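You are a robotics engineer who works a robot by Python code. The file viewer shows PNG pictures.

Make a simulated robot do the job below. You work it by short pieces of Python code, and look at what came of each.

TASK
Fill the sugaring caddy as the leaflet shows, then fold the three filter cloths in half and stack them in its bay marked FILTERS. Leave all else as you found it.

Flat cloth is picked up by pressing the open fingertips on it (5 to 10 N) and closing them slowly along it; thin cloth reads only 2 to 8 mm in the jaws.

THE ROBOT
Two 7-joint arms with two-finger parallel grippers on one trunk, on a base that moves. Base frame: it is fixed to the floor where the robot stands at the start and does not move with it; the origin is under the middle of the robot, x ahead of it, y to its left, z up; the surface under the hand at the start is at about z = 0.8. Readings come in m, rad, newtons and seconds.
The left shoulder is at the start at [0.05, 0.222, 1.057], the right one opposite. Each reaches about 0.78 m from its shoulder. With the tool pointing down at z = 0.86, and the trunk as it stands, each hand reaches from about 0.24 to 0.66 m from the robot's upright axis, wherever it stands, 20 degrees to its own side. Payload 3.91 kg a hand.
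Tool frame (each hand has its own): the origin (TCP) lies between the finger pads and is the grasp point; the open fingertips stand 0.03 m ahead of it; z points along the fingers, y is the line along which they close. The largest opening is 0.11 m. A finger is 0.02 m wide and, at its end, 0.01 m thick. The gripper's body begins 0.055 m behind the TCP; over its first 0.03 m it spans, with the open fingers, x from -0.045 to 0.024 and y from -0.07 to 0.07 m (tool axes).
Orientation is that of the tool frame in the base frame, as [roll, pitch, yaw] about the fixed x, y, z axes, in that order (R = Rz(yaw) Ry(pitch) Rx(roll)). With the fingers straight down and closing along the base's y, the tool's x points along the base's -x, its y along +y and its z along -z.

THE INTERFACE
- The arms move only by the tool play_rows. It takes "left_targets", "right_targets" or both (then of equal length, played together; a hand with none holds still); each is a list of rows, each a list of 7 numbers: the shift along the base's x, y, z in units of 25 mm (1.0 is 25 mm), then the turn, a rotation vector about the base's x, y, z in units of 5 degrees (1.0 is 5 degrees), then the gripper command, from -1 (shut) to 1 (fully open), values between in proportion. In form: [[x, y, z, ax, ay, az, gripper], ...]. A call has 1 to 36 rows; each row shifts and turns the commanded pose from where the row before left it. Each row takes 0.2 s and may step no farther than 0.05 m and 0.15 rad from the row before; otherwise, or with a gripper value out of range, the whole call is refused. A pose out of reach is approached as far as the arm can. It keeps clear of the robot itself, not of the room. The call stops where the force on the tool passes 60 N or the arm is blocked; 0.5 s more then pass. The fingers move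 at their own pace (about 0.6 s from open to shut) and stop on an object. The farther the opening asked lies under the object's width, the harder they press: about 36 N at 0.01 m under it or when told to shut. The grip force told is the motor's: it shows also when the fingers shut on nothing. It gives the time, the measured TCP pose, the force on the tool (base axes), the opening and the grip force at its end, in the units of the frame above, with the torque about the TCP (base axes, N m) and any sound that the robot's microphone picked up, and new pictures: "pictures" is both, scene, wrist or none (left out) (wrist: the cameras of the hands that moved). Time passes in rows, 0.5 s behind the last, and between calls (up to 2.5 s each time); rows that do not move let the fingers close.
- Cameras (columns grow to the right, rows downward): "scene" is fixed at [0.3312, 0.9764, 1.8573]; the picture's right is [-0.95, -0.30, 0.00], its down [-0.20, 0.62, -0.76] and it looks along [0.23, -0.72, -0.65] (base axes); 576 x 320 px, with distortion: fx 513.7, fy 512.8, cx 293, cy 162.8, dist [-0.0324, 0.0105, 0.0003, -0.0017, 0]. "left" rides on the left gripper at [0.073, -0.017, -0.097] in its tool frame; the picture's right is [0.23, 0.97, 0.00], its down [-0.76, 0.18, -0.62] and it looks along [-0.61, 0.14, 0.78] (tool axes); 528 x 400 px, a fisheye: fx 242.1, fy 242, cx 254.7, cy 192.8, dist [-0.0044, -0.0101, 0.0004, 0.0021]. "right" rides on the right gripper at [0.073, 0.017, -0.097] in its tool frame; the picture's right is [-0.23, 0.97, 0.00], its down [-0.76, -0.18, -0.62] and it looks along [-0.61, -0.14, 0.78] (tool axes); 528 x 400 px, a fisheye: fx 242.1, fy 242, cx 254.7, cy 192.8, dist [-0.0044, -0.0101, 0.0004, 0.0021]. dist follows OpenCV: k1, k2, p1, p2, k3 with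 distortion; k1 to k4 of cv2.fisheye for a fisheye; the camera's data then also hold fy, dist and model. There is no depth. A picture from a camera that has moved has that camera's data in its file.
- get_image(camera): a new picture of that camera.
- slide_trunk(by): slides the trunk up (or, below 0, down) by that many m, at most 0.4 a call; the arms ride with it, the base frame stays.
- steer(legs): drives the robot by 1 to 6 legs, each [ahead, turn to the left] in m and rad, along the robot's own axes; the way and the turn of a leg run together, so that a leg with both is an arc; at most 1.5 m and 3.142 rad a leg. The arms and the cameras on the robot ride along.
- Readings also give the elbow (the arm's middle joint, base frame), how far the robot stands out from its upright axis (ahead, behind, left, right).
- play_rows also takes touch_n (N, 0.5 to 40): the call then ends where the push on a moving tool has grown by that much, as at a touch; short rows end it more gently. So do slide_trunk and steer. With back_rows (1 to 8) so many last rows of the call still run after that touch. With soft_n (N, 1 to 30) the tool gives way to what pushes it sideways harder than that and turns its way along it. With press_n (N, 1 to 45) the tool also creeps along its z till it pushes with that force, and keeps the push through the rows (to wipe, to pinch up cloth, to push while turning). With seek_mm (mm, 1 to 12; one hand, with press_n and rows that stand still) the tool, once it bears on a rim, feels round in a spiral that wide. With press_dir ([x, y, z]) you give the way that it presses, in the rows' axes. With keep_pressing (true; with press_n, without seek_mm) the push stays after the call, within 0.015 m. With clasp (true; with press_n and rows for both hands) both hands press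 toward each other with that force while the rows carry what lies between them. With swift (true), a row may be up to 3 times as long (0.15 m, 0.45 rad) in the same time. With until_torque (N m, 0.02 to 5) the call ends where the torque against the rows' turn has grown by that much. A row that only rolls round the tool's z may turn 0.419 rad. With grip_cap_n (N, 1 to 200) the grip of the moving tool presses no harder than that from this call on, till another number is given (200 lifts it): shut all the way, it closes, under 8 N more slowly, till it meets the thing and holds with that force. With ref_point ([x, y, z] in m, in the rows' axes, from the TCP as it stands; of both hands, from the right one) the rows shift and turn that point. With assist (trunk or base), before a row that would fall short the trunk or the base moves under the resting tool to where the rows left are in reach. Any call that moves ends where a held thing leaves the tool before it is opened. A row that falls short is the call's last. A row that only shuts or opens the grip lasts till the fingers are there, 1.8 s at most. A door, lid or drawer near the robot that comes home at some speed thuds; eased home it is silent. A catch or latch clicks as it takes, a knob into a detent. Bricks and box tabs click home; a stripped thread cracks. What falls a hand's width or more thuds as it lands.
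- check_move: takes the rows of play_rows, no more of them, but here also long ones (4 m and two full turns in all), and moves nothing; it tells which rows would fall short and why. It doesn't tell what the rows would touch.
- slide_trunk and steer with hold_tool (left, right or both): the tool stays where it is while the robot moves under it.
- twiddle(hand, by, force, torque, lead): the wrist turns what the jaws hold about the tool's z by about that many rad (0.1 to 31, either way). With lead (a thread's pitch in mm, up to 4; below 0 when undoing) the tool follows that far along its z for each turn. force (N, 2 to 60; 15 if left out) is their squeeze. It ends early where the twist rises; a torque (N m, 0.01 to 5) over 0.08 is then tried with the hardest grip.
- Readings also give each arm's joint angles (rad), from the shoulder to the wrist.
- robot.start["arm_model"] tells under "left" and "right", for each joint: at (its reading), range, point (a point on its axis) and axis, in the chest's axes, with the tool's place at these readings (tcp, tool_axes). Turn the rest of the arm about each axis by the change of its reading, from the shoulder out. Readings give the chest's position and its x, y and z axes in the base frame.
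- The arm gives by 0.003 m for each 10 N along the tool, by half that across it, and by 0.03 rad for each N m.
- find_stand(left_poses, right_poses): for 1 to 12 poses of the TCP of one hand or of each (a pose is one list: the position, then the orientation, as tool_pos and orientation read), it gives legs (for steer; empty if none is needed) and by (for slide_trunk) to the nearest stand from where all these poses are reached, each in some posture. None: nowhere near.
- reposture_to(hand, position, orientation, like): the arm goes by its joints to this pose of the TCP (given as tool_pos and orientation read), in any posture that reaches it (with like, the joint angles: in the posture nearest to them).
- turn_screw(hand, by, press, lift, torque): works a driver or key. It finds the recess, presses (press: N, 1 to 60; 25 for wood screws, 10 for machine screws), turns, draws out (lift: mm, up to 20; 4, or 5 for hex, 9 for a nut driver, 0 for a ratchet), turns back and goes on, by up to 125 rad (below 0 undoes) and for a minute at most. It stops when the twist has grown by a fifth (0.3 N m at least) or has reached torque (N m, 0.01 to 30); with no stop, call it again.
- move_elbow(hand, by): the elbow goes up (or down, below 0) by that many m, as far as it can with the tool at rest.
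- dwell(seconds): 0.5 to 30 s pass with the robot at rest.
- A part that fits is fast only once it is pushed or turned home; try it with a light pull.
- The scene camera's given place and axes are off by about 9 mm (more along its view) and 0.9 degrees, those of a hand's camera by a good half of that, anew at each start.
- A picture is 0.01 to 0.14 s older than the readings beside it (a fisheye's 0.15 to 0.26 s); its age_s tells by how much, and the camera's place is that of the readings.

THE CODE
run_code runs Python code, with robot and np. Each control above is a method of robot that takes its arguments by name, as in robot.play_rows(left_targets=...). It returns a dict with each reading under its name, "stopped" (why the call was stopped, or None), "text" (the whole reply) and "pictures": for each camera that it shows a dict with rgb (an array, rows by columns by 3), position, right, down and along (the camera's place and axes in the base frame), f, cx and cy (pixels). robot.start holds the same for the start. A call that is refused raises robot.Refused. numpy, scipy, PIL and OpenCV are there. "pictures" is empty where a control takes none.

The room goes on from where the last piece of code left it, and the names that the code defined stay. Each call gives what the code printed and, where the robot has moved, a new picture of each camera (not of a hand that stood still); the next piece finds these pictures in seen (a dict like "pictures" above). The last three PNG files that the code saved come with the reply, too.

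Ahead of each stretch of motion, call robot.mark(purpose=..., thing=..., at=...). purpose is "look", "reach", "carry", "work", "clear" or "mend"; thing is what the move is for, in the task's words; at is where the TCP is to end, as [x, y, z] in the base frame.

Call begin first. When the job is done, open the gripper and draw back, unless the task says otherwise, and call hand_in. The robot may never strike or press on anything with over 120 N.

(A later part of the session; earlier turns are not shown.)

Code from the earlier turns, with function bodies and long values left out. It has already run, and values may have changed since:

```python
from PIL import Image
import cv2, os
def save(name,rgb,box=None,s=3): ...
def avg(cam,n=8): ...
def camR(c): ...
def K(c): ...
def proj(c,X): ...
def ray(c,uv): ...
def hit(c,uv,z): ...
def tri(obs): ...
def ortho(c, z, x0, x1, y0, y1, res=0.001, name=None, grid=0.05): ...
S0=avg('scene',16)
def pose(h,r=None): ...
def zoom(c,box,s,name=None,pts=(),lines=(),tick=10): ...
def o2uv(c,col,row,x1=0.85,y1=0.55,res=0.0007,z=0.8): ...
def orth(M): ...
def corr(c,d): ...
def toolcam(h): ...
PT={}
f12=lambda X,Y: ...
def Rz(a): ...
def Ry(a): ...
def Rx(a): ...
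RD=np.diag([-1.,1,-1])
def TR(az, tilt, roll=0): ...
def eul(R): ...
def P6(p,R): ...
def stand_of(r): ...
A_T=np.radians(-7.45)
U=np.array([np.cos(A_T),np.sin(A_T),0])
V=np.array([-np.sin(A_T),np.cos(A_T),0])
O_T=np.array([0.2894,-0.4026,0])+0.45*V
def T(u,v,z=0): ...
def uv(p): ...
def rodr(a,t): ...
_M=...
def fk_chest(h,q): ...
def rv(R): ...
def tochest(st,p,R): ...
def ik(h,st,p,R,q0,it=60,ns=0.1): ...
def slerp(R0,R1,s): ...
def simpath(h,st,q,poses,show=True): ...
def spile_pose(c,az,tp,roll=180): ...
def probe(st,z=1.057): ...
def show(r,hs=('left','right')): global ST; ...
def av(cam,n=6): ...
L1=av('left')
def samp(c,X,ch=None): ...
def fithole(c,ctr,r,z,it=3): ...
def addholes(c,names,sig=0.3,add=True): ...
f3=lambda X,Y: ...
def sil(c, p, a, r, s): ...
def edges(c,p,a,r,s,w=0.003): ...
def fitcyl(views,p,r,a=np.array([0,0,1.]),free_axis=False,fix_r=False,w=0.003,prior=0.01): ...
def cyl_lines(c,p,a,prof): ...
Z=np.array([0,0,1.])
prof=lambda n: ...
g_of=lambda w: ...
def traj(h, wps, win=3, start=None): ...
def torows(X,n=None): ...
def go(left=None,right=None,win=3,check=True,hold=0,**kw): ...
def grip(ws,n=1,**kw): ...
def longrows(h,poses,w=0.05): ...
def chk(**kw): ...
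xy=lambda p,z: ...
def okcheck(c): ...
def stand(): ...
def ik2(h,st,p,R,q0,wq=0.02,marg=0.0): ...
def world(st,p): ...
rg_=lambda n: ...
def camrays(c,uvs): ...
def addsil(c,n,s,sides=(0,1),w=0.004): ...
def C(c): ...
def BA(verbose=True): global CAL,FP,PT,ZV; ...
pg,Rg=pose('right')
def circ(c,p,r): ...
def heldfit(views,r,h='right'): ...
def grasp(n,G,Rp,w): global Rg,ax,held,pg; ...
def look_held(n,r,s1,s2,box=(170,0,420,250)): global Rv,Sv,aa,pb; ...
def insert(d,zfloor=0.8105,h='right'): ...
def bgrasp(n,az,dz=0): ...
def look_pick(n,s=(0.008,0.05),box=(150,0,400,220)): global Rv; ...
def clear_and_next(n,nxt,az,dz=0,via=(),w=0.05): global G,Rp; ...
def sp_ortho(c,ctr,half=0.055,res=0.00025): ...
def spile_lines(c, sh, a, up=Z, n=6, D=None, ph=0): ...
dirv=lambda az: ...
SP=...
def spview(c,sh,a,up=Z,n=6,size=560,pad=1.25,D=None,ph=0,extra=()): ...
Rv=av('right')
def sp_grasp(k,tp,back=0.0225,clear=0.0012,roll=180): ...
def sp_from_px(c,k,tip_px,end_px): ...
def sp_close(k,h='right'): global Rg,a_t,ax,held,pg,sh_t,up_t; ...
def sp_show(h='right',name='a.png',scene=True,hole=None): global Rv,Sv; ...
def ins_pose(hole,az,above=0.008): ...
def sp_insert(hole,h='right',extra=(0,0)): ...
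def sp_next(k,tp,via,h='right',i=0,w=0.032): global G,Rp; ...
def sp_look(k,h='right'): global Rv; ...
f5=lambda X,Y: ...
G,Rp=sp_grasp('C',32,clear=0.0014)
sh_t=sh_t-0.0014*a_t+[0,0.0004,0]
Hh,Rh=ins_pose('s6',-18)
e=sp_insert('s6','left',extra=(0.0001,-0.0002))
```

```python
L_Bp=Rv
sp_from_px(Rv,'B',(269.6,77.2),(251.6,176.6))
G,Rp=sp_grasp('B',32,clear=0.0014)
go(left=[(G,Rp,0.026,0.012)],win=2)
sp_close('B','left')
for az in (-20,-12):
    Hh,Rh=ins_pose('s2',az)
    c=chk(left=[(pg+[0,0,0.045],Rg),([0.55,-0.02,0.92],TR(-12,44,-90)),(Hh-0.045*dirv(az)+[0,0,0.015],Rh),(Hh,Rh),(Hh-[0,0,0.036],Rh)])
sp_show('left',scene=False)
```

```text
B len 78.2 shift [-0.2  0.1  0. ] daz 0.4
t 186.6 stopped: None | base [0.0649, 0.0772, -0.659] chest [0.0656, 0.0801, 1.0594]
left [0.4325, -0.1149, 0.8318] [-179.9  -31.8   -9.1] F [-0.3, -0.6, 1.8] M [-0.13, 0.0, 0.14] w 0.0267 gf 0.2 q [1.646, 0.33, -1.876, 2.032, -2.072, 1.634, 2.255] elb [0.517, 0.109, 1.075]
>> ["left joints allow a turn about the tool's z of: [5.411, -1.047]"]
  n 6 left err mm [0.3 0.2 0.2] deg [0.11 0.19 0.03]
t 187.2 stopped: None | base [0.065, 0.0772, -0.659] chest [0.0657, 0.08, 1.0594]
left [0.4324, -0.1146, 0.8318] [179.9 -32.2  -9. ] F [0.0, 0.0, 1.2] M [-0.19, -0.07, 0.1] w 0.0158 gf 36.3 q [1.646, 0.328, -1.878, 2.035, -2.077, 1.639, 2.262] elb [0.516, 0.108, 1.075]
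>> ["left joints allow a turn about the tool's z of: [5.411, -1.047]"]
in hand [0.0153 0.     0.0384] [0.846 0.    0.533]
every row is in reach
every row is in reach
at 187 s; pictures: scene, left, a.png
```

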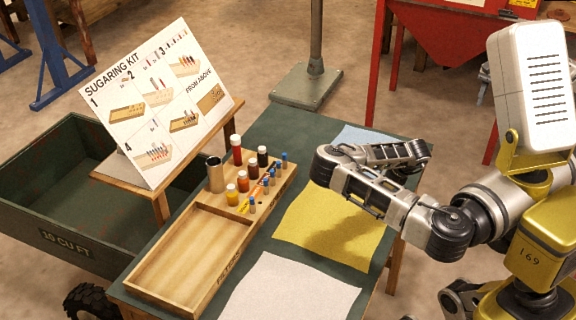

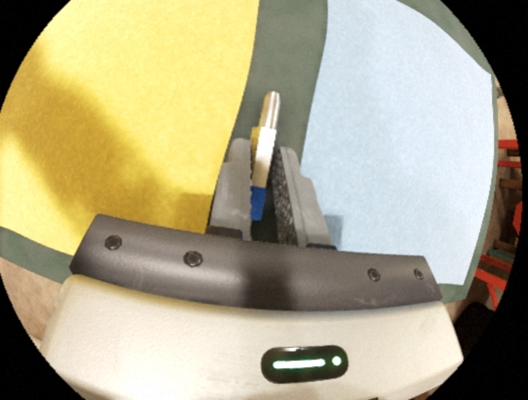

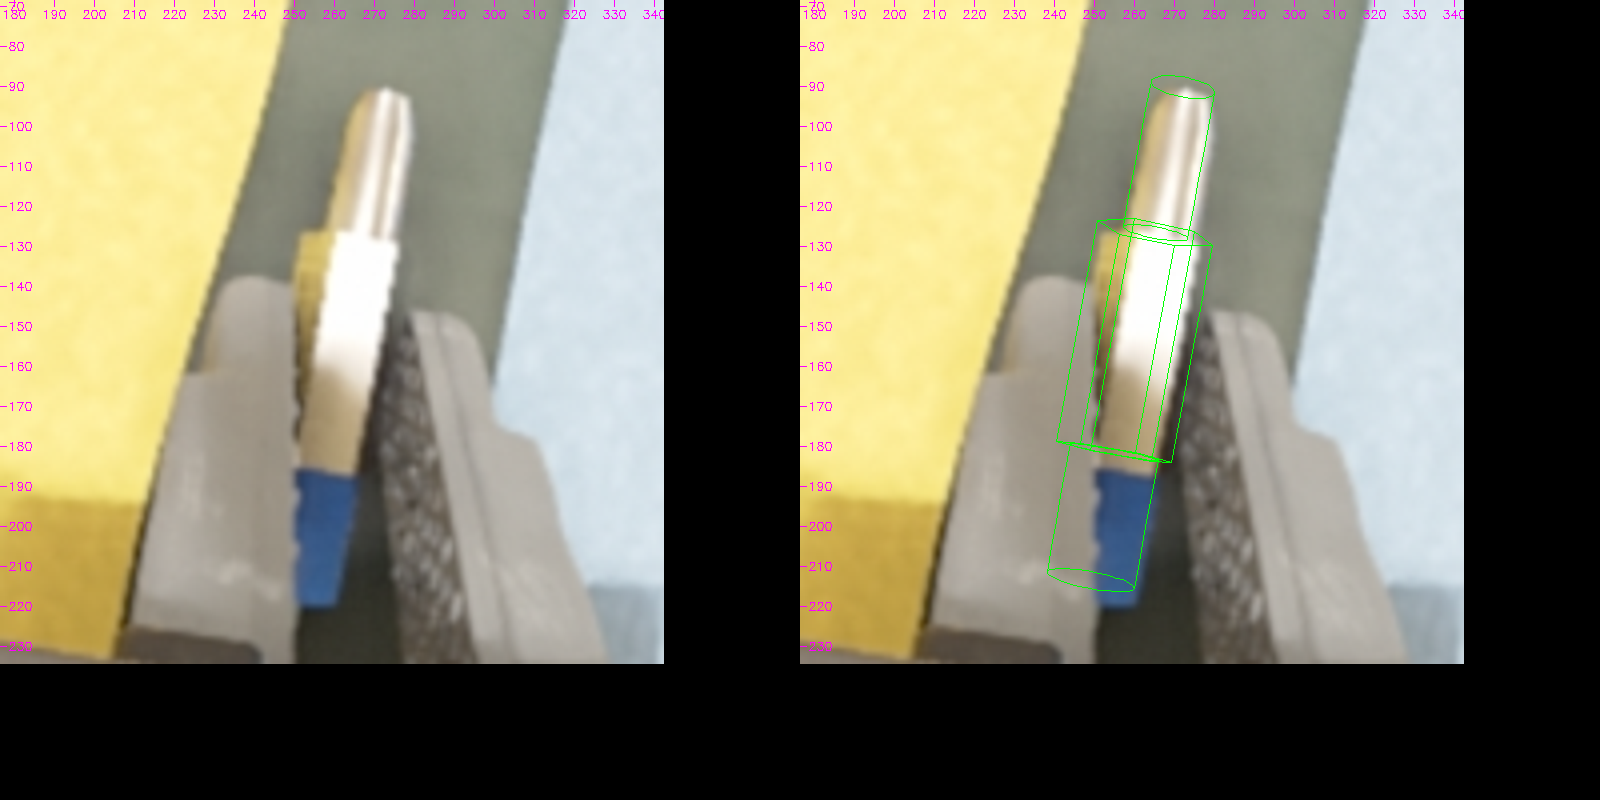

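```python
sh_t=sh_t-0.0019*a_t+[0,0.0005,0]
Hh,Rh=ins_pose('s2',-13)
robot.mark(purpose='carry',thing='spile 6 of 6',at=(Hh-[0,0,0.032]).tolist())
go(left=[(pg+[0.005,0.003,0.045],Rg,0,0.028),([0.55,-0.02,0.92],TR(-12,44,-90),0),(Hh-0.045*dirv(-13)+[0,0,0.015],Rh,0),(Hh,Rh,0,0.018)],win=2.5)
sp_show('left',hole='s2')
addholes(Rv,['s2'],add=False)
```

```text
t 194.0 stopped: None | base [0.0649, 0.0773, -0.659] chest [0.0657, 0.08, 1.0598]
left [0.6976, 0.053, 0.9024] [-179.7   58.   167.1] F [-0.3, 0.2, -0.1] M [-0.24, -0.13, -0.05] w 0.0158 gf 36.2 q [1.901, 1.197, -2.161, 2.073, -2.681, 1.169, -1.452] elb [0.504, 0.363, 1.09]
>> ["left joints allow a turn about the tool's z of: [1.745, -4.712]"]
  n 32 left err mm [ 0.2 -0.4  0.1] deg [-0.21 -0.14 -0.14]
left s2 d [ 5.7 -1.3] r 6.0 res 0.15 ok 1.00
at 194 s; pictures: scene, left, a.png
```

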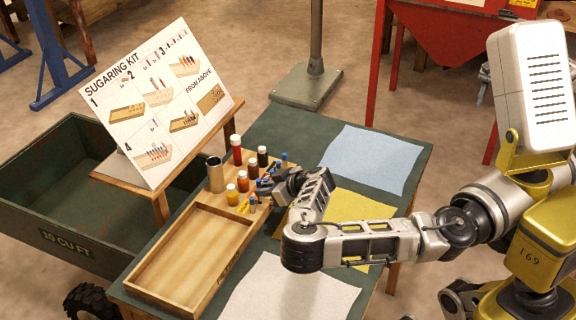

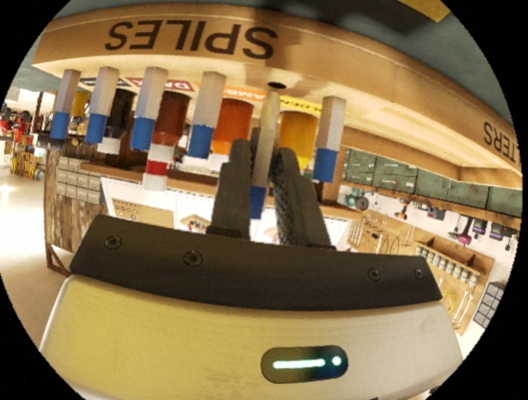

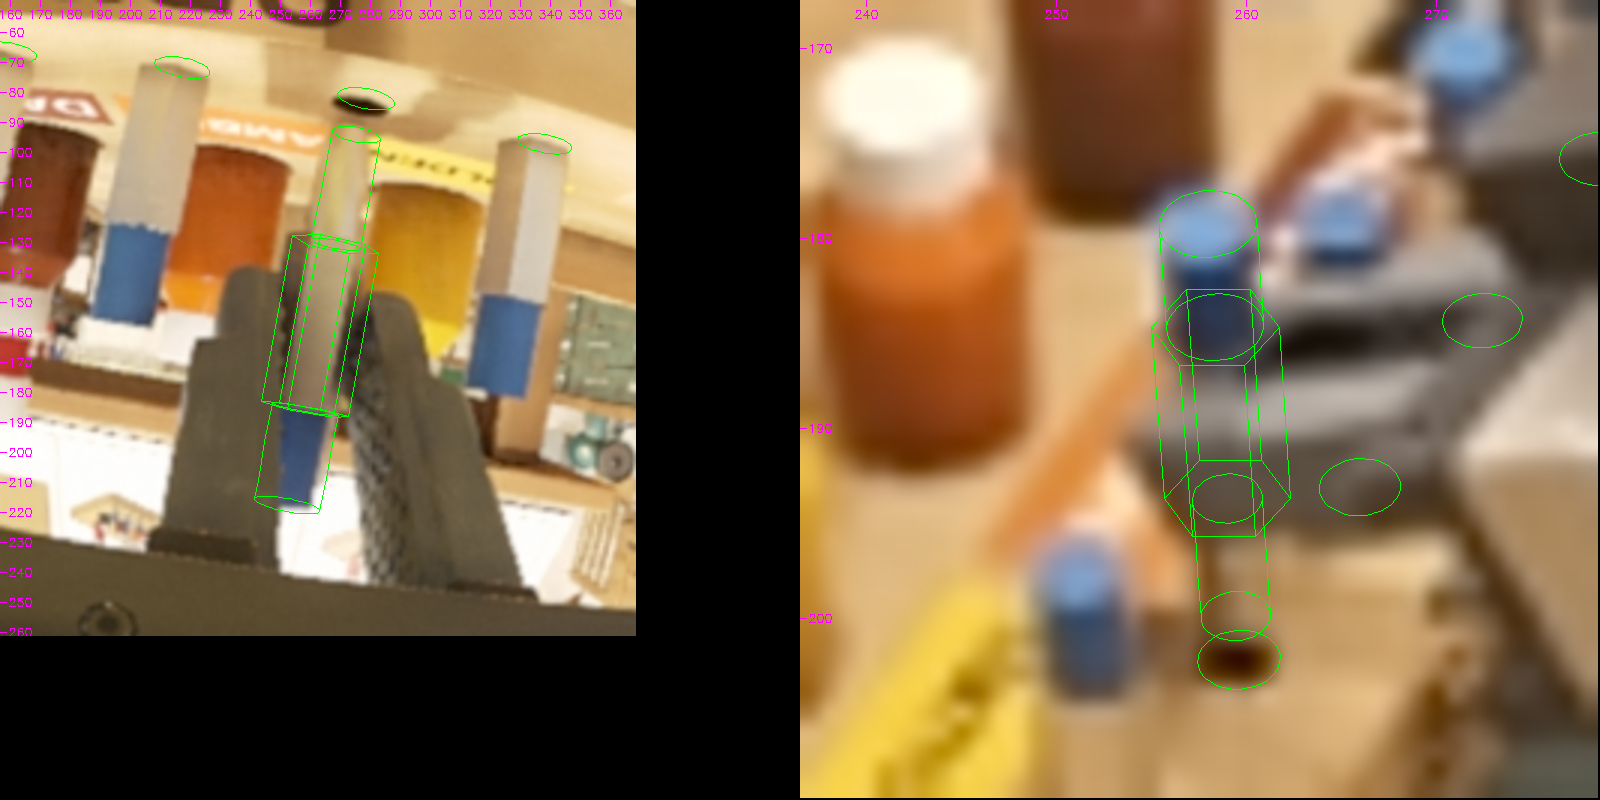

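```python
e=sp_insert('s2','left',extra=(-0.0001,0.0))
def tortho(c,z,u0,u1,v0,v1,res=0.001,grid=0.05,name=None):
    cc=C(c); us=u1-np.arange(int(round((u1-u0)/res)))*res; vs=v1-np.arange(int(round((v1-v0)/res)))*res
    UU,VV=np.meshgrid(us,vs,indexing='ij'); X=O_T+UU[...,None]*U+VV[...,None]*V+[0,0,z]; q=proj(cc,X).astype(np.float32)
    im=np.clip(cv2.remap(np.asarray(c['rgb'],np.float32),q[...,0],q[...,1],cv2.INTER_CUBIC),0,255).astype(np.uint8).copy(); ov=im.copy()
    if grid:
        for x in np.arange(np.ceil(u0/grid-1e-6)*grid,u1,grid):
            r=int(round((u1-x)/res)); cv2.line(ov,(0,r),(im.shape[1],r),(0,255,255),1); [cv2.putText(m,'%.2f'%x,(2,r-2),0,0.45,(255,0,255),1) for m in(im,ov)]
        for y in np.arange(np.ceil(v0/grid-1e-6)*grid,v1,grid):
            r=int(round((v1-y)/res)); cv2.line(ov,(r,0),(r,im.shape[0]),(0,255,255),1); [cv2.putText(m,'%.2f'%y,(r+2,12),0,0.45,(255,0,255),1) for m in(im,ov)]
        im=cv2.addWeighted(im,0.7,ov,0.3,0)
    if name: Image.fromarray(im).save(name)
    return im
tortho(S0,0.839,0.3,0.6,0.05,0.47,0.0004,name='a.png')
Image.fromarray(np.vstack([tortho(S0,0.801,-0.02,0.34,-0.47,0.47,0.0006),tortho(L1,0.801,-0.02,0.34,-0.47,0.47,0.0006)])).save('b.png')
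tortho(S0,0.806,0.3,0.6,0.05,0.47,0.0004,name='c.png')
for k in PT:
    if k[0] in 'bwy' and len(k)==3: print(k,uv(PT[k]).round(3))
```

```text
corr [-0.4  0.6  0. ]
t 196.6 stopped: stopped in row 10 (left hand): the force on the tool changed by as much as was asked; the commanded pose now lies on the row's line, as far along as the tool got | base [0.0649, 0.0772, -0.659] chest [0.0656, 0.0801, 1.0598]
left [0.697, 0.0542, 0.8725] [-179.7   58.   167.1] F [0.4, 0.9, 1.3] M [-0.21, -0.06, -0.02] w 0.0158 gf 36.6 q [1.817, 1.18, -2.175, 2.051, -2.77, 1.148, -1.374] elb [0.508, 0.357, 1.08]
>> ["left joints allow a turn about the tool's z of: [1.745, -4.712]", "stopped in row 10 (left hand): the force on the tool changed by as much as was asked; the commanded pose now lies on the row's line, as far along as the tool got"]
  n 10 left err mm [-0.2  0.6  6.3] deg [0. 0. 0.]
shoulder over top mm 2.3 [-0.4  0.7  2.4]
bFL [ 0.3   -0.177]
bFR [ 0.296 -0.431]
bNL [ 0.027 -0.169]
bNR [ 0.022 -0.421]
wFL [0.304 0.426]
wFR [0.297 0.172]
wNL [0.029 0.432]
wNR [0.025 0.181]
yFL [0.301 0.124]
yFR [ 0.296 -0.129]
yNL [0.028 0.132]
yNR [ 0.023 -0.12 ]
at 197 s; pictures: scene, left, a.png, b.png, c.png
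```

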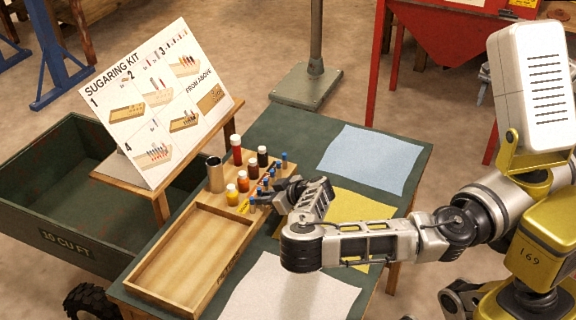

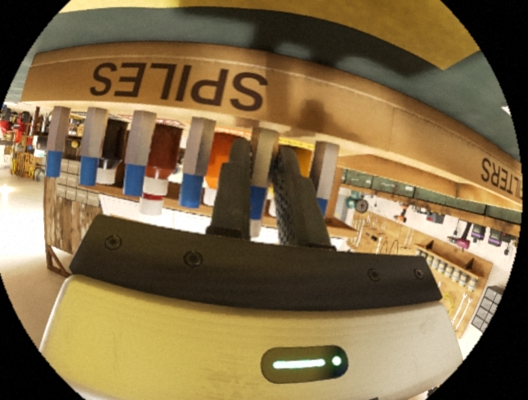

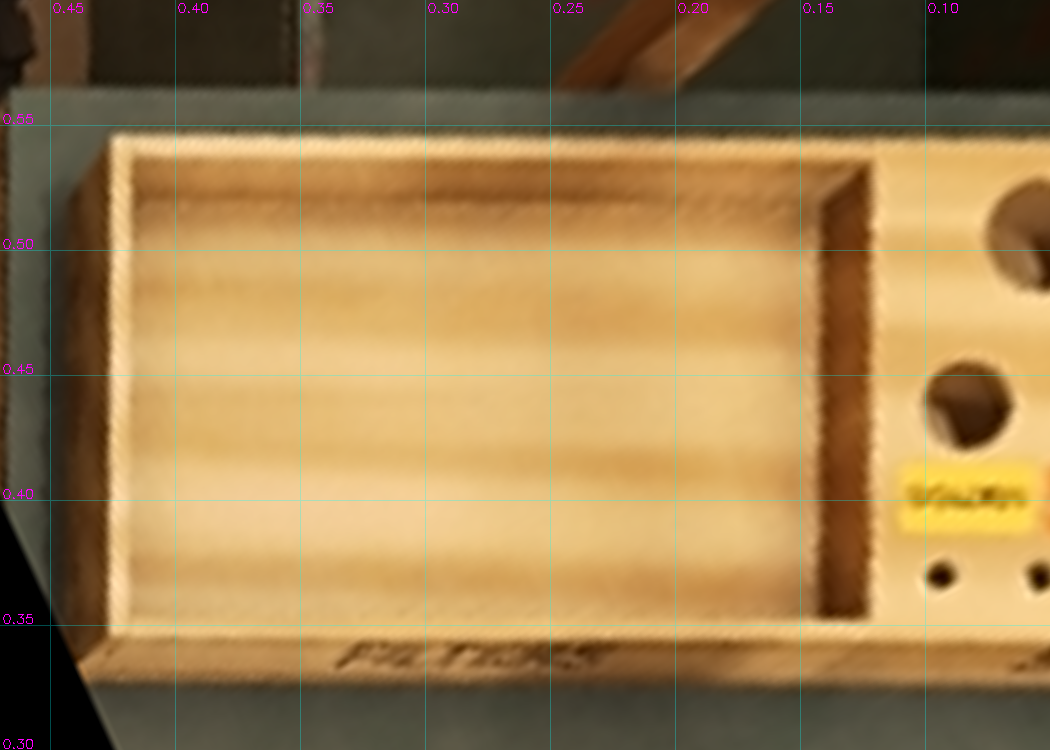

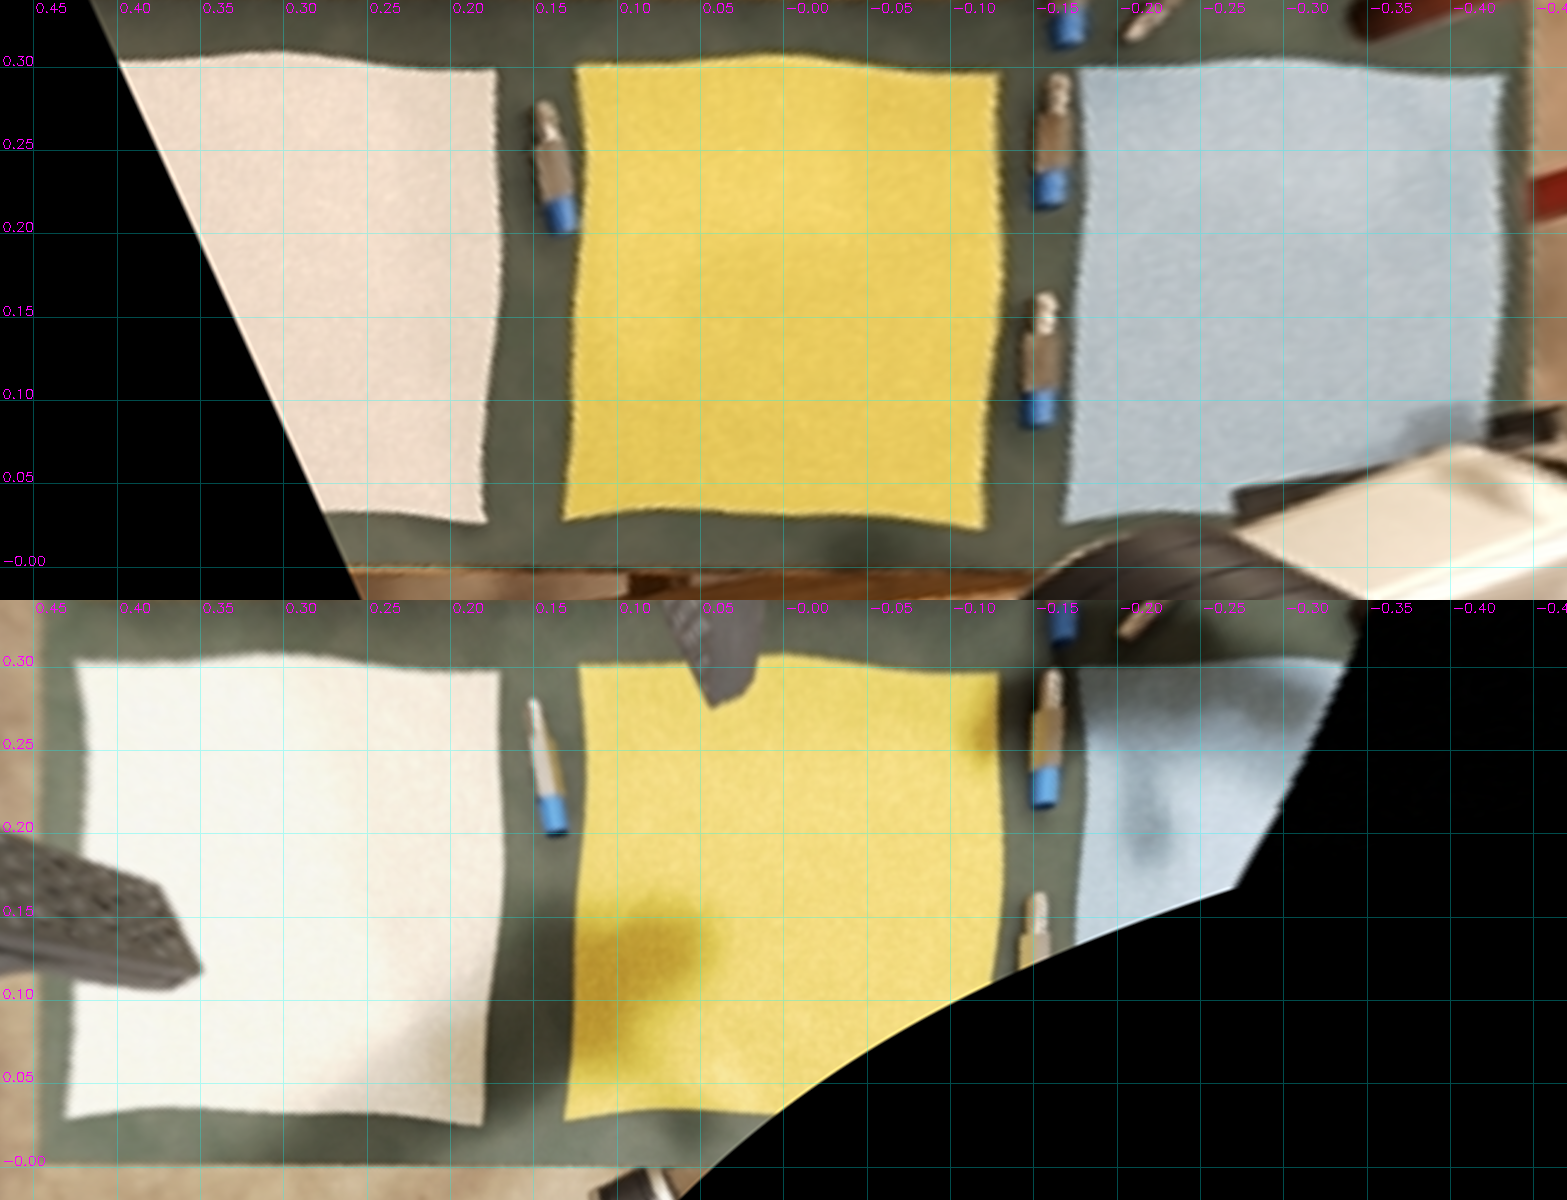

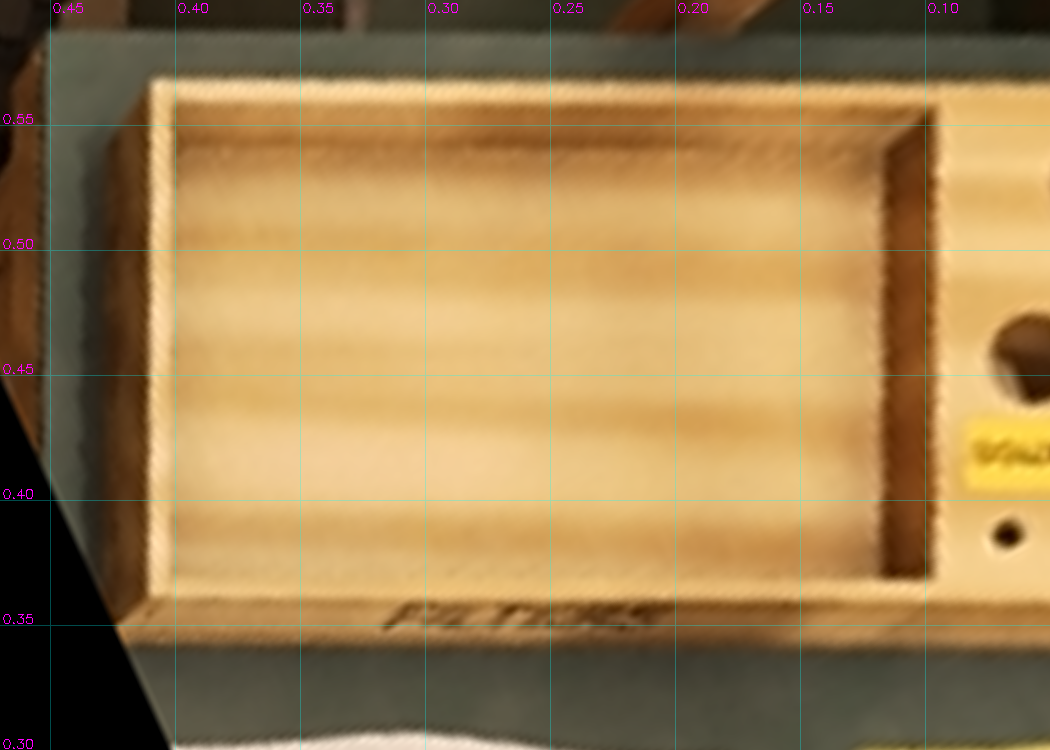

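```python
AZT=np.degrees(A_T)
def Rc(t): return TR(AZT,t,-90)
def tip2tcp(u,v,z,t): R=Rc(t); return T(u,v,z)-0.03*R[:,2],R
def mkstand(u,v,th): p=T(u,v); return (p[0],p[1],AZT+th,stand()[3])
def here(stx,p,R): 
    s=stand(); pc,Rc_=tochest(stx,p,R); return world(s,pc),Rz(s[2])@Rc_
CL={'blue':-0.3045,'yellow':-0.0035,'white':0.2965}; HS=0.092; VB=0.271
p,R=pose('left'); pr,Rr=pose('right')
for th,th2,d in ((-12,8,0.16),(-20,8,0.17)):
    s1=mkstand(-d,0.06,th); s2=mkstand(-d,0.06,th2); seq={'left':[(p-0.06*R[:,2],R)],'right':[(pr,Rz(-95)@Rr)]}
    for h,sg in(('left',1),('right',-1)):
        for stx,a in ((s1,(0.166,CL['blue'],0.90,0)),(s1,(0.166,CL['blue'],0.80,0)),(s1,(0.166,CL['blue'],0.97,0)),(s2,(0.25,0.1,0.98,10)),(s2,(0.36,VB,0.98,25)),(s2,(0.53,VB,0.94,37)),(s2,(0.405,VB,0.832,37)),(s2,(0.33,VB,0.92,30)),
                      (s2,(0.166,CL['yellow'],0.86,0)),(s2,(0.166,CL['yellow'],0.80,0)),(s2,(0.2,CL['yellow'],0.97,0)),(s2,(0.53,VB,0.94,37)),(s2,(0.166,CL['white'],0.80,0))):
            seq[h].append(here(stx,*tip2tcp(a[0],a[1]+sg*HS,a[2],a[3])))
    print(th,th2); chk(**seq)
```

```text
-12 8
left hand would fall short: row 2, 3, 4, 10, 11, 12 (row 2: joint 2 at its end (1 is at the shoulder); short by 0.005 m and 0.017 rad; another posture of the arm reaches the last pose; with assist the robot looks for a place from which the rows are in reach)
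right hand would fall short: row 10, 11, 12, 14 (row 10: joint 6, 7 at its end (1 is at the shoulder); short by 0.25 m and 0.401 rad; another posture of the arm reaches the last pose; with assist the robot looks for a place from which the rows are in reach)
-20 8
left hand would fall short: row 10, 11 (row 10: the arm would meet the other arm; short by 0.05 m and 0.07 rad; another posture of the arm reaches the last pose; with assist the robot looks for a place from which the rows are in reach)
right hand would fall short: row 7, 10, 11, 13 (row 7: joint 2 at its end (1 is at the shoulder); short by 0.008 m and 0.017 rad; another posture of the arm reaches the last pose; with assist the robot looks for a place from which the rows are in reach)
at 197 s; pictures: scene
```

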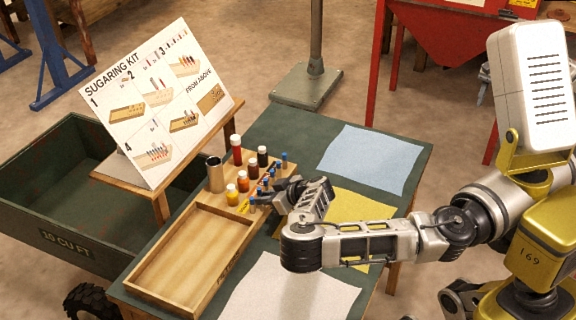

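```python
def ik_sw(h,st,p,R,q0,sw):
    # elbow swivel sw (deg): 0 = outward and level, + = up
    pc,Rc_=tochest(st,p,R); rg=_M[h]['rg']; sg=1 if h=='left' else -1; S_=np.array([0.05,sg*0.2222,0]); W=pc-0.19*Rc_[:,2]; n=(W-S_)/np.linalg.norm(W-S_)
    o=sg*np.cross(Z,n); o/=np.linalg.norm(o); up=sg*np.cross(n,o); e=np.cos(np.radians(sw))*o+np.sin(np.radians(sw))*up; perp=np.cross(n,e)
    q=np.array(q0,float)
    for k in range(40):
        t,Rt,pts,axs=fk_chest(h,q); err=np.r_[pc-t,0.3*rv(Rc_@Rt.T),-(pts[3]-S_)@perp]
        Je=np.zeros(7); Je[:3]=np.cross(axs[:3],pts[3]-pts[:3])@perp
        J=np.r_[np.cross(axs,t-pts).T,0.3*axs.T,Je[None]]; dq=np.linalg.solve(J.T@J+1e-5*np.eye(7),J.T@err); q+=dq*min(1,0.4/np.abs(dq).max())
        if np.linalg.norm(err)<1e-4: break
    q[6]=(q[6]+np.pi)%(2*np.pi)-np.pi if h=='left' else (q[6])%(2*np.pi)
    return q,np.linalg.norm(err),pts[3],min((q-rg[:,0]).min(),(rg[:,1]-q).min())
Q0={'left':np.array([1.7,0.3,-1.6,1.7,-1.7,1.5,0.2]),'right':np.array([1.6,0.4,-1.2,1.6,-1.7,1.5,2.3])}
def scan(stx,a,hs=HS,sws=(-20,0,20,40)):
    out=''
    for h,sg in(('left',1),('right',-1)):
        p,R=tip2tcp(a[0],a[1]+sg*hs,a[2],a[3]); out+='  '+h[0]+':'
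        for sw in sws:
            q,e,el,m=ik_sw(h,stx,p,R,Q0[h],sw); rg=_M[h]['rg']; j=np.argmin(np.minimum(q-rg[:,0],rg[:,1]-q))+1
            out+=' %5.2f(%d)'%(m,j) if e<1e-3 else '   ---   '
    return out
for dz in (0,0.08):
  for v0 in (0.06,0.09):
    print('dz',dz,'v0',v0)
    for name,a,ths in (('blue',(0.166,CL['blue'],0.80,0),(-20,-28)),('blue up',(0.166,CL['blue'],0.96,0),(-20,)),('yel',(0.166,CL['yellow'],0.80,0),(0,12)),('yel up',(0.166,CL['yellow'],0.96,0),(12,)),('white',(0.166,CL['white'],0.80,0),(12,)),('white up',(0.166,CL['white'],0.96,0),(12,)),('bay0',(0.53,VB,0.94,37),(8,14)),('bay1',(0.405,VB,0.832,37),(8,14))):
        for th in ths:
            s=mkstand(-0.165,v0,th); s=(s[0],s[1],s[2],s[3]+dz); print('%-9s %3d'%(name,th),scan(s,a))
```

```text
dz 0 v0 0.06
blue      -20   l:  0.17(2)  0.18(2)  0.14(2)  0.07(2)  r:  0.25(6)  0.50(6)  0.42(3) -0.03(3)
blue      -28   l:  0.28(6)  0.37(2)  0.33(2)  0.24(2)  r:  0.27(6)  0.50(6)  0.53(3)  0.12(3)
blue up   -20   l:  0.06(6)  0.15(2)  0.16(2)  0.12(2)  r: -0.00(6)  0.25(6)  0.33(3) -0.08(3)
yel         0   l:  0.20(6)  0.49(4)  0.49(4)  0.36(3)  r:  0.11(7)  0.05(7)  0.03(7)  0.06(7)
yel        12   l:  0.22(6)  0.50(6)  0.50(2)  0.38(2)  r:  0.04(7) -0.03(7) -0.07(7) -0.14(3)
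yel up     12   l: -0.02(6)  0.25(6)  0.51(6)  0.50(2)  r: -0.14(7) -0.01(7)  0.14(7) -0.10(3)
white      12   l:  0.20(6)  0.49(4)  0.36(3) -0.07(3)  r: -0.35(7) -0.40(7) -0.38(7) -0.30(7)
white up   12   l: -0.03(6)  0.25(6)  0.33(3) -0.07(3)  r: -0.40(7) -0.38(7) -0.30(7) -0.16(7)
bay0        8   l:  0.78(2)  0.79(4)  0.62(3)  0.25(3)  r:  0.01(2)  0.00(2)  0.01(2) -0.00(2)
bay0       14   l:  0.50(4)  0.50(4)  0.50(4)  0.31(3)  r:  0.35(2)  0.37(2)  0.36(2)  0.31(2)
bay1        8   l:  0.59(5)  0.75(5)  0.50(3)  0.09(3)  r:  0.10(7) -0.06(7) -0.19(7) -0.27(7)
bay1       14   l:  0.61(5)  0.78(5)  0.55(3)  0.18(3)  r:  0.04(7) -0.13(7) -0.27(7) -0.36(7)
dz 0 v0 0.09
blue      -20   l:  0.04(2)  0.05(2)  0.02(2) -0.04(2)  r:  0.26(6)  0.50(6)  0.42(3) -0.04(3)
blue      -28   l:  0.25(2)  0.26(2)  0.23(2)  0.15(2)  r:  0.28(6)  0.50(6)  0.53(3)  0.12(3)
blue up   -20   l: -0.03(2)  0.02(2)  0.02(2) -0.01(2)  r:  0.01(6)  0.24(6)  0.31(3) -0.11(3)
yel         0   l:  0.21(6)  0.50(6)  0.56(4)  0.40(3)  r:  0.18(6)  0.14(7)  0.12(7)  0.03(3)
yel        12   l:  0.23(6)  0.45(2)  0.40(2)  0.29(2)  r:  0.08(4)  0.08(4)  0.04(7) -0.28(3)
yel up     12   l: -0.02(6)  0.25(6)  0.46(2)  0.41(2)  r: -0.03(7)  0.10(7)  0.06(3) -0.28(3)
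white      12   l:  0.20(6)  0.46(4)  0.40(3) -0.01(3)  r: -0.36(7) -0.42(7) -0.41(7) -0.33(7)
white up   12   l: -0.03(6)  0.26(6)  0.42(3)  0.02(3)  r: -0.43(7) -0.40(7) -0.31(7) -0.16(7)
bay0        8   l:  0.74(2)  0.77(2)  0.63(3)  0.27(3)  r:  0.26(2)  0.28(2)  0.26(2)  0.22(2)
bay0       14   l:  0.51(2)  0.52(2)  0.51(2)  0.32(3)  r:  0.47(7)  0.38(7)  0.32(7)  0.31(7)
bay1        8   l:  0.55(5)  0.71(5)  0.52(3)  0.13(3)  r:  0.10(7) -0.07(7) -0.21(7) -0.30(7)
bay1       14   l:  0.57(5)  0.74(5)  0.56(3)  0.20(3)  r:  0.05(7) -0.14(7) -0.28(7) -0.39(7)
dz 0.08 v0 0.06
blue      -20   l:  0.16(2)  0.15(2)  0.10(2)  0.01(2)  r:  0.39(6)  0.63(6)  0.51(3)  0.05(3)
blue      -28   l:  0.35(2)  0.35(2)  0.29(2)  0.18(2)  r:  0.41(6)  0.63(6)  0.55(3)  0.15(3)
blue up   -20   l:  0.14(2)  0.18(2)  0.17(2)  0.11(2)  r:  0.12(6)  0.37(6)  0.36(3) -0.07(3)
yel         0   l:  0.34(6)  0.56(4)  0.50(3)  0.25(3)  r:  0.19(7)  0.06(7) -0.03(7) -0.09(7)
yel        12   l:  0.36(6)  0.53(2)  0.45(2)  0.30(2)  r:  0.14(7) -0.01(7) -0.14(7) -0.27(7)
yel up     12   l:  0.09(6)  0.37(6)  0.53(2)  0.45(2)  r: -0.07(7) -0.03(7)  0.04(7) -0.14(3)
white      12   l:  0.35(6)  0.57(4)  0.42(3) -0.02(3)  r: -0.30(7) -0.38(7) -0.40(7) -0.35(7)
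white up   12   l:  0.08(6)  0.38(6)  0.32(3) -0.09(3)  r: -0.38(7) -0.40(7) -0.35(7) -0.23(7)
bay0        8   l:  0.77(5)  0.82(4)  0.62(3)  0.25(3)  r:  0.06(2)  0.06(2)  0.06(2)  0.03(2)
bay0       14   l:  0.53(4)  0.53(4)  0.53(4)  0.29(3)  r:  0.37(2)  0.33(7)  0.28(7)  0.26(7)
bay1        8   l:  0.46(5)  0.59(5)  0.53(3)  0.12(3)  r:  0.05(7) -0.12(7) -0.26(7) -0.36(7)
bay1       14   l:  0.49(5)  0.64(5)  0.55(3)  0.18(3)  r: -0.01(7) -0.19(7) -0.34(7) -0.46(7)
dz 0.08 v0 0.09
blue      -20   l:  0.02(2)  0.02(2) -0.03(2) -0.10(2)  r:  0.40(6)  0.63(6)  0.53(3)  0.05(3)
blue      -28   l:  0.23(2)  0.23(2)  0.18(2)  0.09(2)  r:  0.42(6)  0.63(6)  0.57(3)  0.16(3)
blue up   -20   l:  0.02(2)  0.05(2)  0.04(2) -0.01(2)  r:  0.13(6)  0.37(6)  0.34(3) -0.09(3)
yel         0   l:  0.35(6)  0.62(6)  0.52(3)  0.28(3)  r:  0.29(7)  0.15(7)  0.06(7) -0.01(7)
yel        12   l:  0.37(6)  0.43(2)  0.35(2)  0.21(2)  r:  0.17(4)  0.10(7) -0.03(7) -0.20(3)
yel up     12   l:  0.10(6)  0.37(6)  0.44(2)  0.36(2)  r:  0.04(7)  0.08(4)  0.02(3) -0.31(3)
white      12   l:  0.34(6)  0.54(4)  0.43(3)  0.02(3)  r: -0.31(7) -0.40(7) -0.43(7) -0.39(7)
white up   12   l:  0.07(6)  0.38(6)  0.40(3) -0.01(3)  r: -0.41(7) -0.42(7) -0.36(7) -0.24(7)
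bay0        8   l:  0.73(5)  0.78(2)  0.62(3)  0.26(3)  r:  0.27(2)  0.29(2)  0.27(2)  0.22(2)
bay0       14   l:  0.52(2)  0.54(2)  0.52(2)  0.30(3)  r:  0.40(7)  0.29(7)  0.22(7)  0.19(7)
bay1        8   l:  0.42(5)  0.55(5)  0.53(3)  0.14(3)  r:  0.05(7) -0.13(7) -0.29(7) -0.41(7)
bay1       14   l:  0.45(5)  0.60(5)  0.55(3)  0.19(3)  r:  0.00(7) -0.20(7) -0.36(7) -0.51(7)
at 197 s; pictures: none, as the robot has not moved
```

```python
LEAN={'left':-10,'right':5}; HS=0.1
def Rc(h,t): return Rz(AZT)@Ry(-t)@Rx(LEAN[h])@RD@Rz(-90 if h=='left' else 90)
def tip2tcp(h,u,v,z,t): R=Rc(h,t); return T(u,v,z)-0.03*R[:,2],R
def both(u,v,z,t,hs=None): return {h:tip2tcp(h,u,v+sg*(hs or HS),z,t) for h,sg in(('left',1),('right',-1))}
Q0['right'][6]=-0.7
def scan(stx,a,sws=(-20,0,20,40)):
    out=''
    for h,(p,R) in both(*a).items():
        out+='  '+h[0]+':'
        for sw in sws:
            q,e,el,m=ik_sw(h,stx,p,R,Q0[h],sw); q[6]=(q[6]+np.pi)%(2*np.pi)-np.pi; rg=_M[h]['rg']; mm=np.minimum(q-rg[:,0],rg[:,1]-q)
            out+=' %5.2f(%d)'%(mm.min(),np.argmin(mm)+1) if e<1e-3 else '   ---   '
    return out
for v0 in (0.06,0.08):
    print('v0',v0)
    for name,a,ths in (('blue',(0.166,CL['blue'],0.80,0),(-16,-22)),('blue up',(0.166,CL['blue'],0.96,0),(-16,-22)),('yel',(0.166,CL['yellow'],0.80,0),(12,)),('yel up',(0.166,CL['yellow'],0.96,0),(12,)),('white',(0.166,CL['white'],0.80,0),(12,)),('white up',(0.166,CL['white'],0.96,0),(12,)),('bay0',(0.53,VB,0.94,37),(8,12)),('bay1',(0.405,VB,0.832,37),(12,))):
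        for th in ths: print('%-9s %3d'%(name,th),scan(mkstand(-0.168,v0,th),a))
p,R=pose('left'); pr,Rr=pose('right')
s1=mkstand(-0.172,0.07,-20); s2=mkstand(-0.172,0.07,12); seq={'left':[(p-0.06*R[:,2],R)],'right':[(pr,Rr)]}
for stx,a in ((s1,(0.166,CL['blue'],0.90,0)),(s1,(0.166,CL['blue'],0.80,0)),(s1,(0.166,CL['blue'],0.97,0)),(s2,(0.25,0.1,0.98,10)),(s2,(0.36,VB,0.98,25)),(s2,(0.53,VB,0.94,37)),(s2,(0.405,VB,0.832,37)),(s2,(0.33,VB,0.92,30)),
              (s2,(0.166,CL['yellow'],0.86,0)),(s2,(0.166,CL['yellow'],0.80,0)),(s2,(0.2,CL['yellow'],0.97,0)),(s2,(0.53,VB,0.94,37)),(s2,(0.166,CL['white'],0.80,0))):
    for h,pr_ in both(*a).items(): seq[h].append(here(stx,*pr_))
chk(**seq)
```

```text
v0 0.06
blue      -16   l:  0.24(2)  0.26(2)  0.22(2)  0.13(2)  r:  0.26(6)  0.52(6)  0.34(3) -0.14(3)
blue      -22   l:  0.38(2)  0.39(2)  0.35(2)  0.25(2)  r:  0.27(6)  0.51(6)  0.46(3)  0.02(3)
blue up   -16   l:  0.17(2)  0.23(2)  0.24(2)  0.20(2)  r:  0.02(6)  0.26(6)  0.18(3) -0.22(3)
blue up   -22   l:  0.19(6)  0.37(2)  0.38(2)  0.33(2)  r:  0.03(6)  0.26(6)  0.38(3) -0.04(3)
yel        12   l:  0.39(6)  0.59(4)  0.59(4)  0.39(3)  r:  0.09(4)  0.09(4)  0.09(4) -0.27(3)
yel up     12   l:  0.15(6)  0.43(6)  0.66(4)  0.60(3)  r:  0.06(6)  0.18(4)  0.09(3) -0.26(3)
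white      12   l:  0.30(6)  0.58(4)  0.30(3) -0.14(3)  r:  0.32(6)  0.54(2)  0.49(2)  0.37(2)
white up   12   l:  0.08(6)  0.35(6)  0.21(3) -0.19(3)  r:  0.07(6)  0.33(6)  0.53(2)  0.48(2)
bay0        8   l:  0.65(4)  0.65(4)  0.61(3)  0.24(3)  r:  0.22(2)  0.24(2)  0.23(2)  0.19(2)
bay0       12   l:  0.40(4)  0.40(4)  0.40(4)  0.28(3)  r:  0.39(2)  0.41(2)  0.40(2)  0.34(2)
bay1       12   l:  0.84(5)  1.01(3)  0.53(3)  0.12(3)  r:  0.34(5)  0.57(5)  0.58(2)  0.34(3)
v0 0.08
blue      -16   l:  0.17(2)  0.18(2)  0.15(2)  0.07(2)  r:  0.26(6)  0.51(6)  0.35(3) -0.14(3)
blue      -22   l:  0.31(2)  0.32(2)  0.28(2)  0.19(2)  r:  0.28(6)  0.51(6)  0.46(3)  0.02(3)
blue up   -16   l:  0.10(2)  0.16(2)  0.17(2)  0.13(2)  r:  0.02(6)  0.26(6)  0.17(3) -0.24(3)
blue up   -22   l:  0.21(6)  0.30(2)  0.31(2)  0.26(2)  r:  0.03(6)  0.25(6)  0.37(3) -0.05(3)
yel        12   l:  0.39(6)  0.63(4)  0.58(2)  0.41(3)  r:  0.09(4)  0.09(4) -0.03(3) -0.38(3)
yel up     12   l:  0.15(6)  0.43(6)  0.63(2)  0.57(2)  r:  0.06(6)  0.18(4) -0.08(3) -0.38(3)
white      12   l:  0.31(6)  0.54(4)  0.33(3) -0.11(3)  r:  0.31(6)  0.58(6)  0.55(2)  0.42(3)
white up   12   l:  0.09(6)  0.36(6)  0.26(3) -0.14(3)  r:  0.07(6)  0.34(6)  0.59(6)  0.54(2)
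bay0        8   l:  0.70(4)  0.70(4)  0.61(3)  0.25(3)  r:  0.32(2)  0.35(2)  0.33(2)  0.28(2)
bay0       12   l:  0.48(4)  0.48(4)  0.48(4)  0.29(3)  r:  0.47(2)  0.50(2)  0.48(2)  0.37(3)
bay1       12   l:  0.81(5)  0.99(5)  0.53(3)  0.14(3)  r:  0.34(5)  0.56(5)  0.62(3)  0.33(3)
every row is in reach
at 197 s; pictures: scene
```

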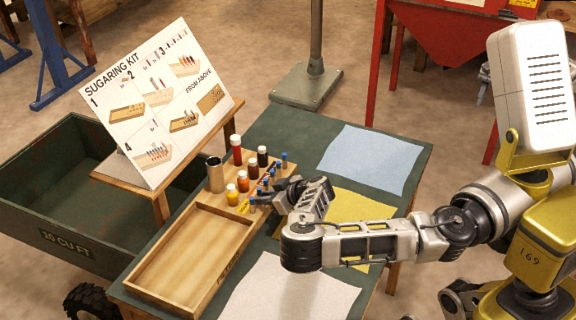

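```python
s1=mkstand(-0.170,0.07,-18); pre={h:here(s1,*x) for h,x in both(0.166,CL['blue'],0.945,0).items()}
p,R=pose('left')
robot.mark(purpose='clear',thing='spile 6 of 6',at=(p-0.06*R[:,2]).tolist())
grip({'left':0.027})
robot.mark(purpose='reach',thing='blue filter cloth',at=both(0.166,CL['blue'],0.8,0)['left'][0].tolist())
go(left=[(p-0.06*R[:,2],R,0.027,0.02),(*pre['left'],0.05)],right=[(*pre['right'],0.05)],win=2.5)
st=stand(); th0=st[2]-AZT; print(uv(st),th0)
r=show(robot.steer(legs=[[0,float(np.radians(40-th0))],[0.0995,0],[0.04,float(np.radians(-58))]]))
st=stand(); print(uv(st),st[2]-AZT)
Sv=av('scene',8); Lv=av('left'); Rv=av('right')
Image.fromarray(np.hstack([tortho(c,0.801,-0.02,0.36,-0.48,-0.12,0.0007) for c in (Lv,Rv,Sv)])).save('a.png')
zoom(C(Sv),(190,120,320,230),8,'b.png')
```

```text
t 196.9 stopped: None | base [0.0649, 0.0772, -0.659] chest [0.0657, 0.08, 1.0598]
left [0.697, 0.0542, 0.8724] [-179.7   58.   167.1] F [0.4, 0.5, 0.8] M [-0.19, -0.05, -0.03] w 0.0269 gf 0.1 q [1.817, 1.18, -2.175, 2.051, -2.77, 1.148, -1.374] elb [0.508, 0.357, 1.08]
>> ["left joints allow a turn about the tool's z of: [1.745, -4.712]"]
t 201.4 stopped: None | base [0.065, 0.0773, -0.659] chest [0.0657, 0.0801, 1.0599]
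left [0.2892, -0.2883, 0.974] [ 179.9   -9.7 -110.2] F [0.2, -0.2, -0.1] M [0.11, 0.12, 0.05] w 0.0498 gf 0.0 q [1.726, -0.155, -1.407, 1.262, -1.494, 1.581, 0.178] elb [0.427, -0.004, 1.108]
right [0.2181, -0.4832, 0.9753] [-179.7   -5.2   70.1] F [-0.5, 2.7, -0.4] M [-0.39, -0.05, -0.06] w 0.0509 gf 0.1 q [1.59, 1.026, -1.248, 1.482, -1.496, 1.901, -1.401] elb [-0.049, -0.423, 1.069]
>> ["left joints allow a turn about the tool's z of: [3.142, -2.793]", "right joints allow a turn about the tool's z of: [4.363, -1.571]"]
  n 20 left err mm [ 0.3 -0.2 -0.5] deg [ 0.33 -0.02 -0.15]
  n 20 right err mm [0.4 0.1 0.4] deg [0.31 0.23 0.15]
[-0.28439895 -0.00037992] -30.596846353041954
t 208.2 stopped: None | base [0.1913, 0.1328, -0.499] chest [0.1907, 0.131, 1.0599]
left [0.4734, -0.1945, 0.9743] [ 179.9   -9.8 -100.5] F [0.6, -0.3, 1.3] M [0.02, 0.06, 0.11] w 0.0498 gf 0.0 q [1.726, -0.157, -1.407, 1.26, -1.494, 1.581, 0.176] elb [0.561, 0.109, 1.108]
right [0.4366, -0.3982, 0.9752] [-179.8   -4.9   79.8] F [0.5, 1.3, -0.8] M [-0.22, 0.09, 0.03] w 0.0509 gf 0.1 q [1.588, 1.026, -1.248, 1.485, -1.501, 1.901, -1.4] elb [0.164, -0.384, 1.069]
[-0.16705389  0.06629802] -20.832128545667352
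at 208 s; pictures: scene, right, left, a.png, b.png
```

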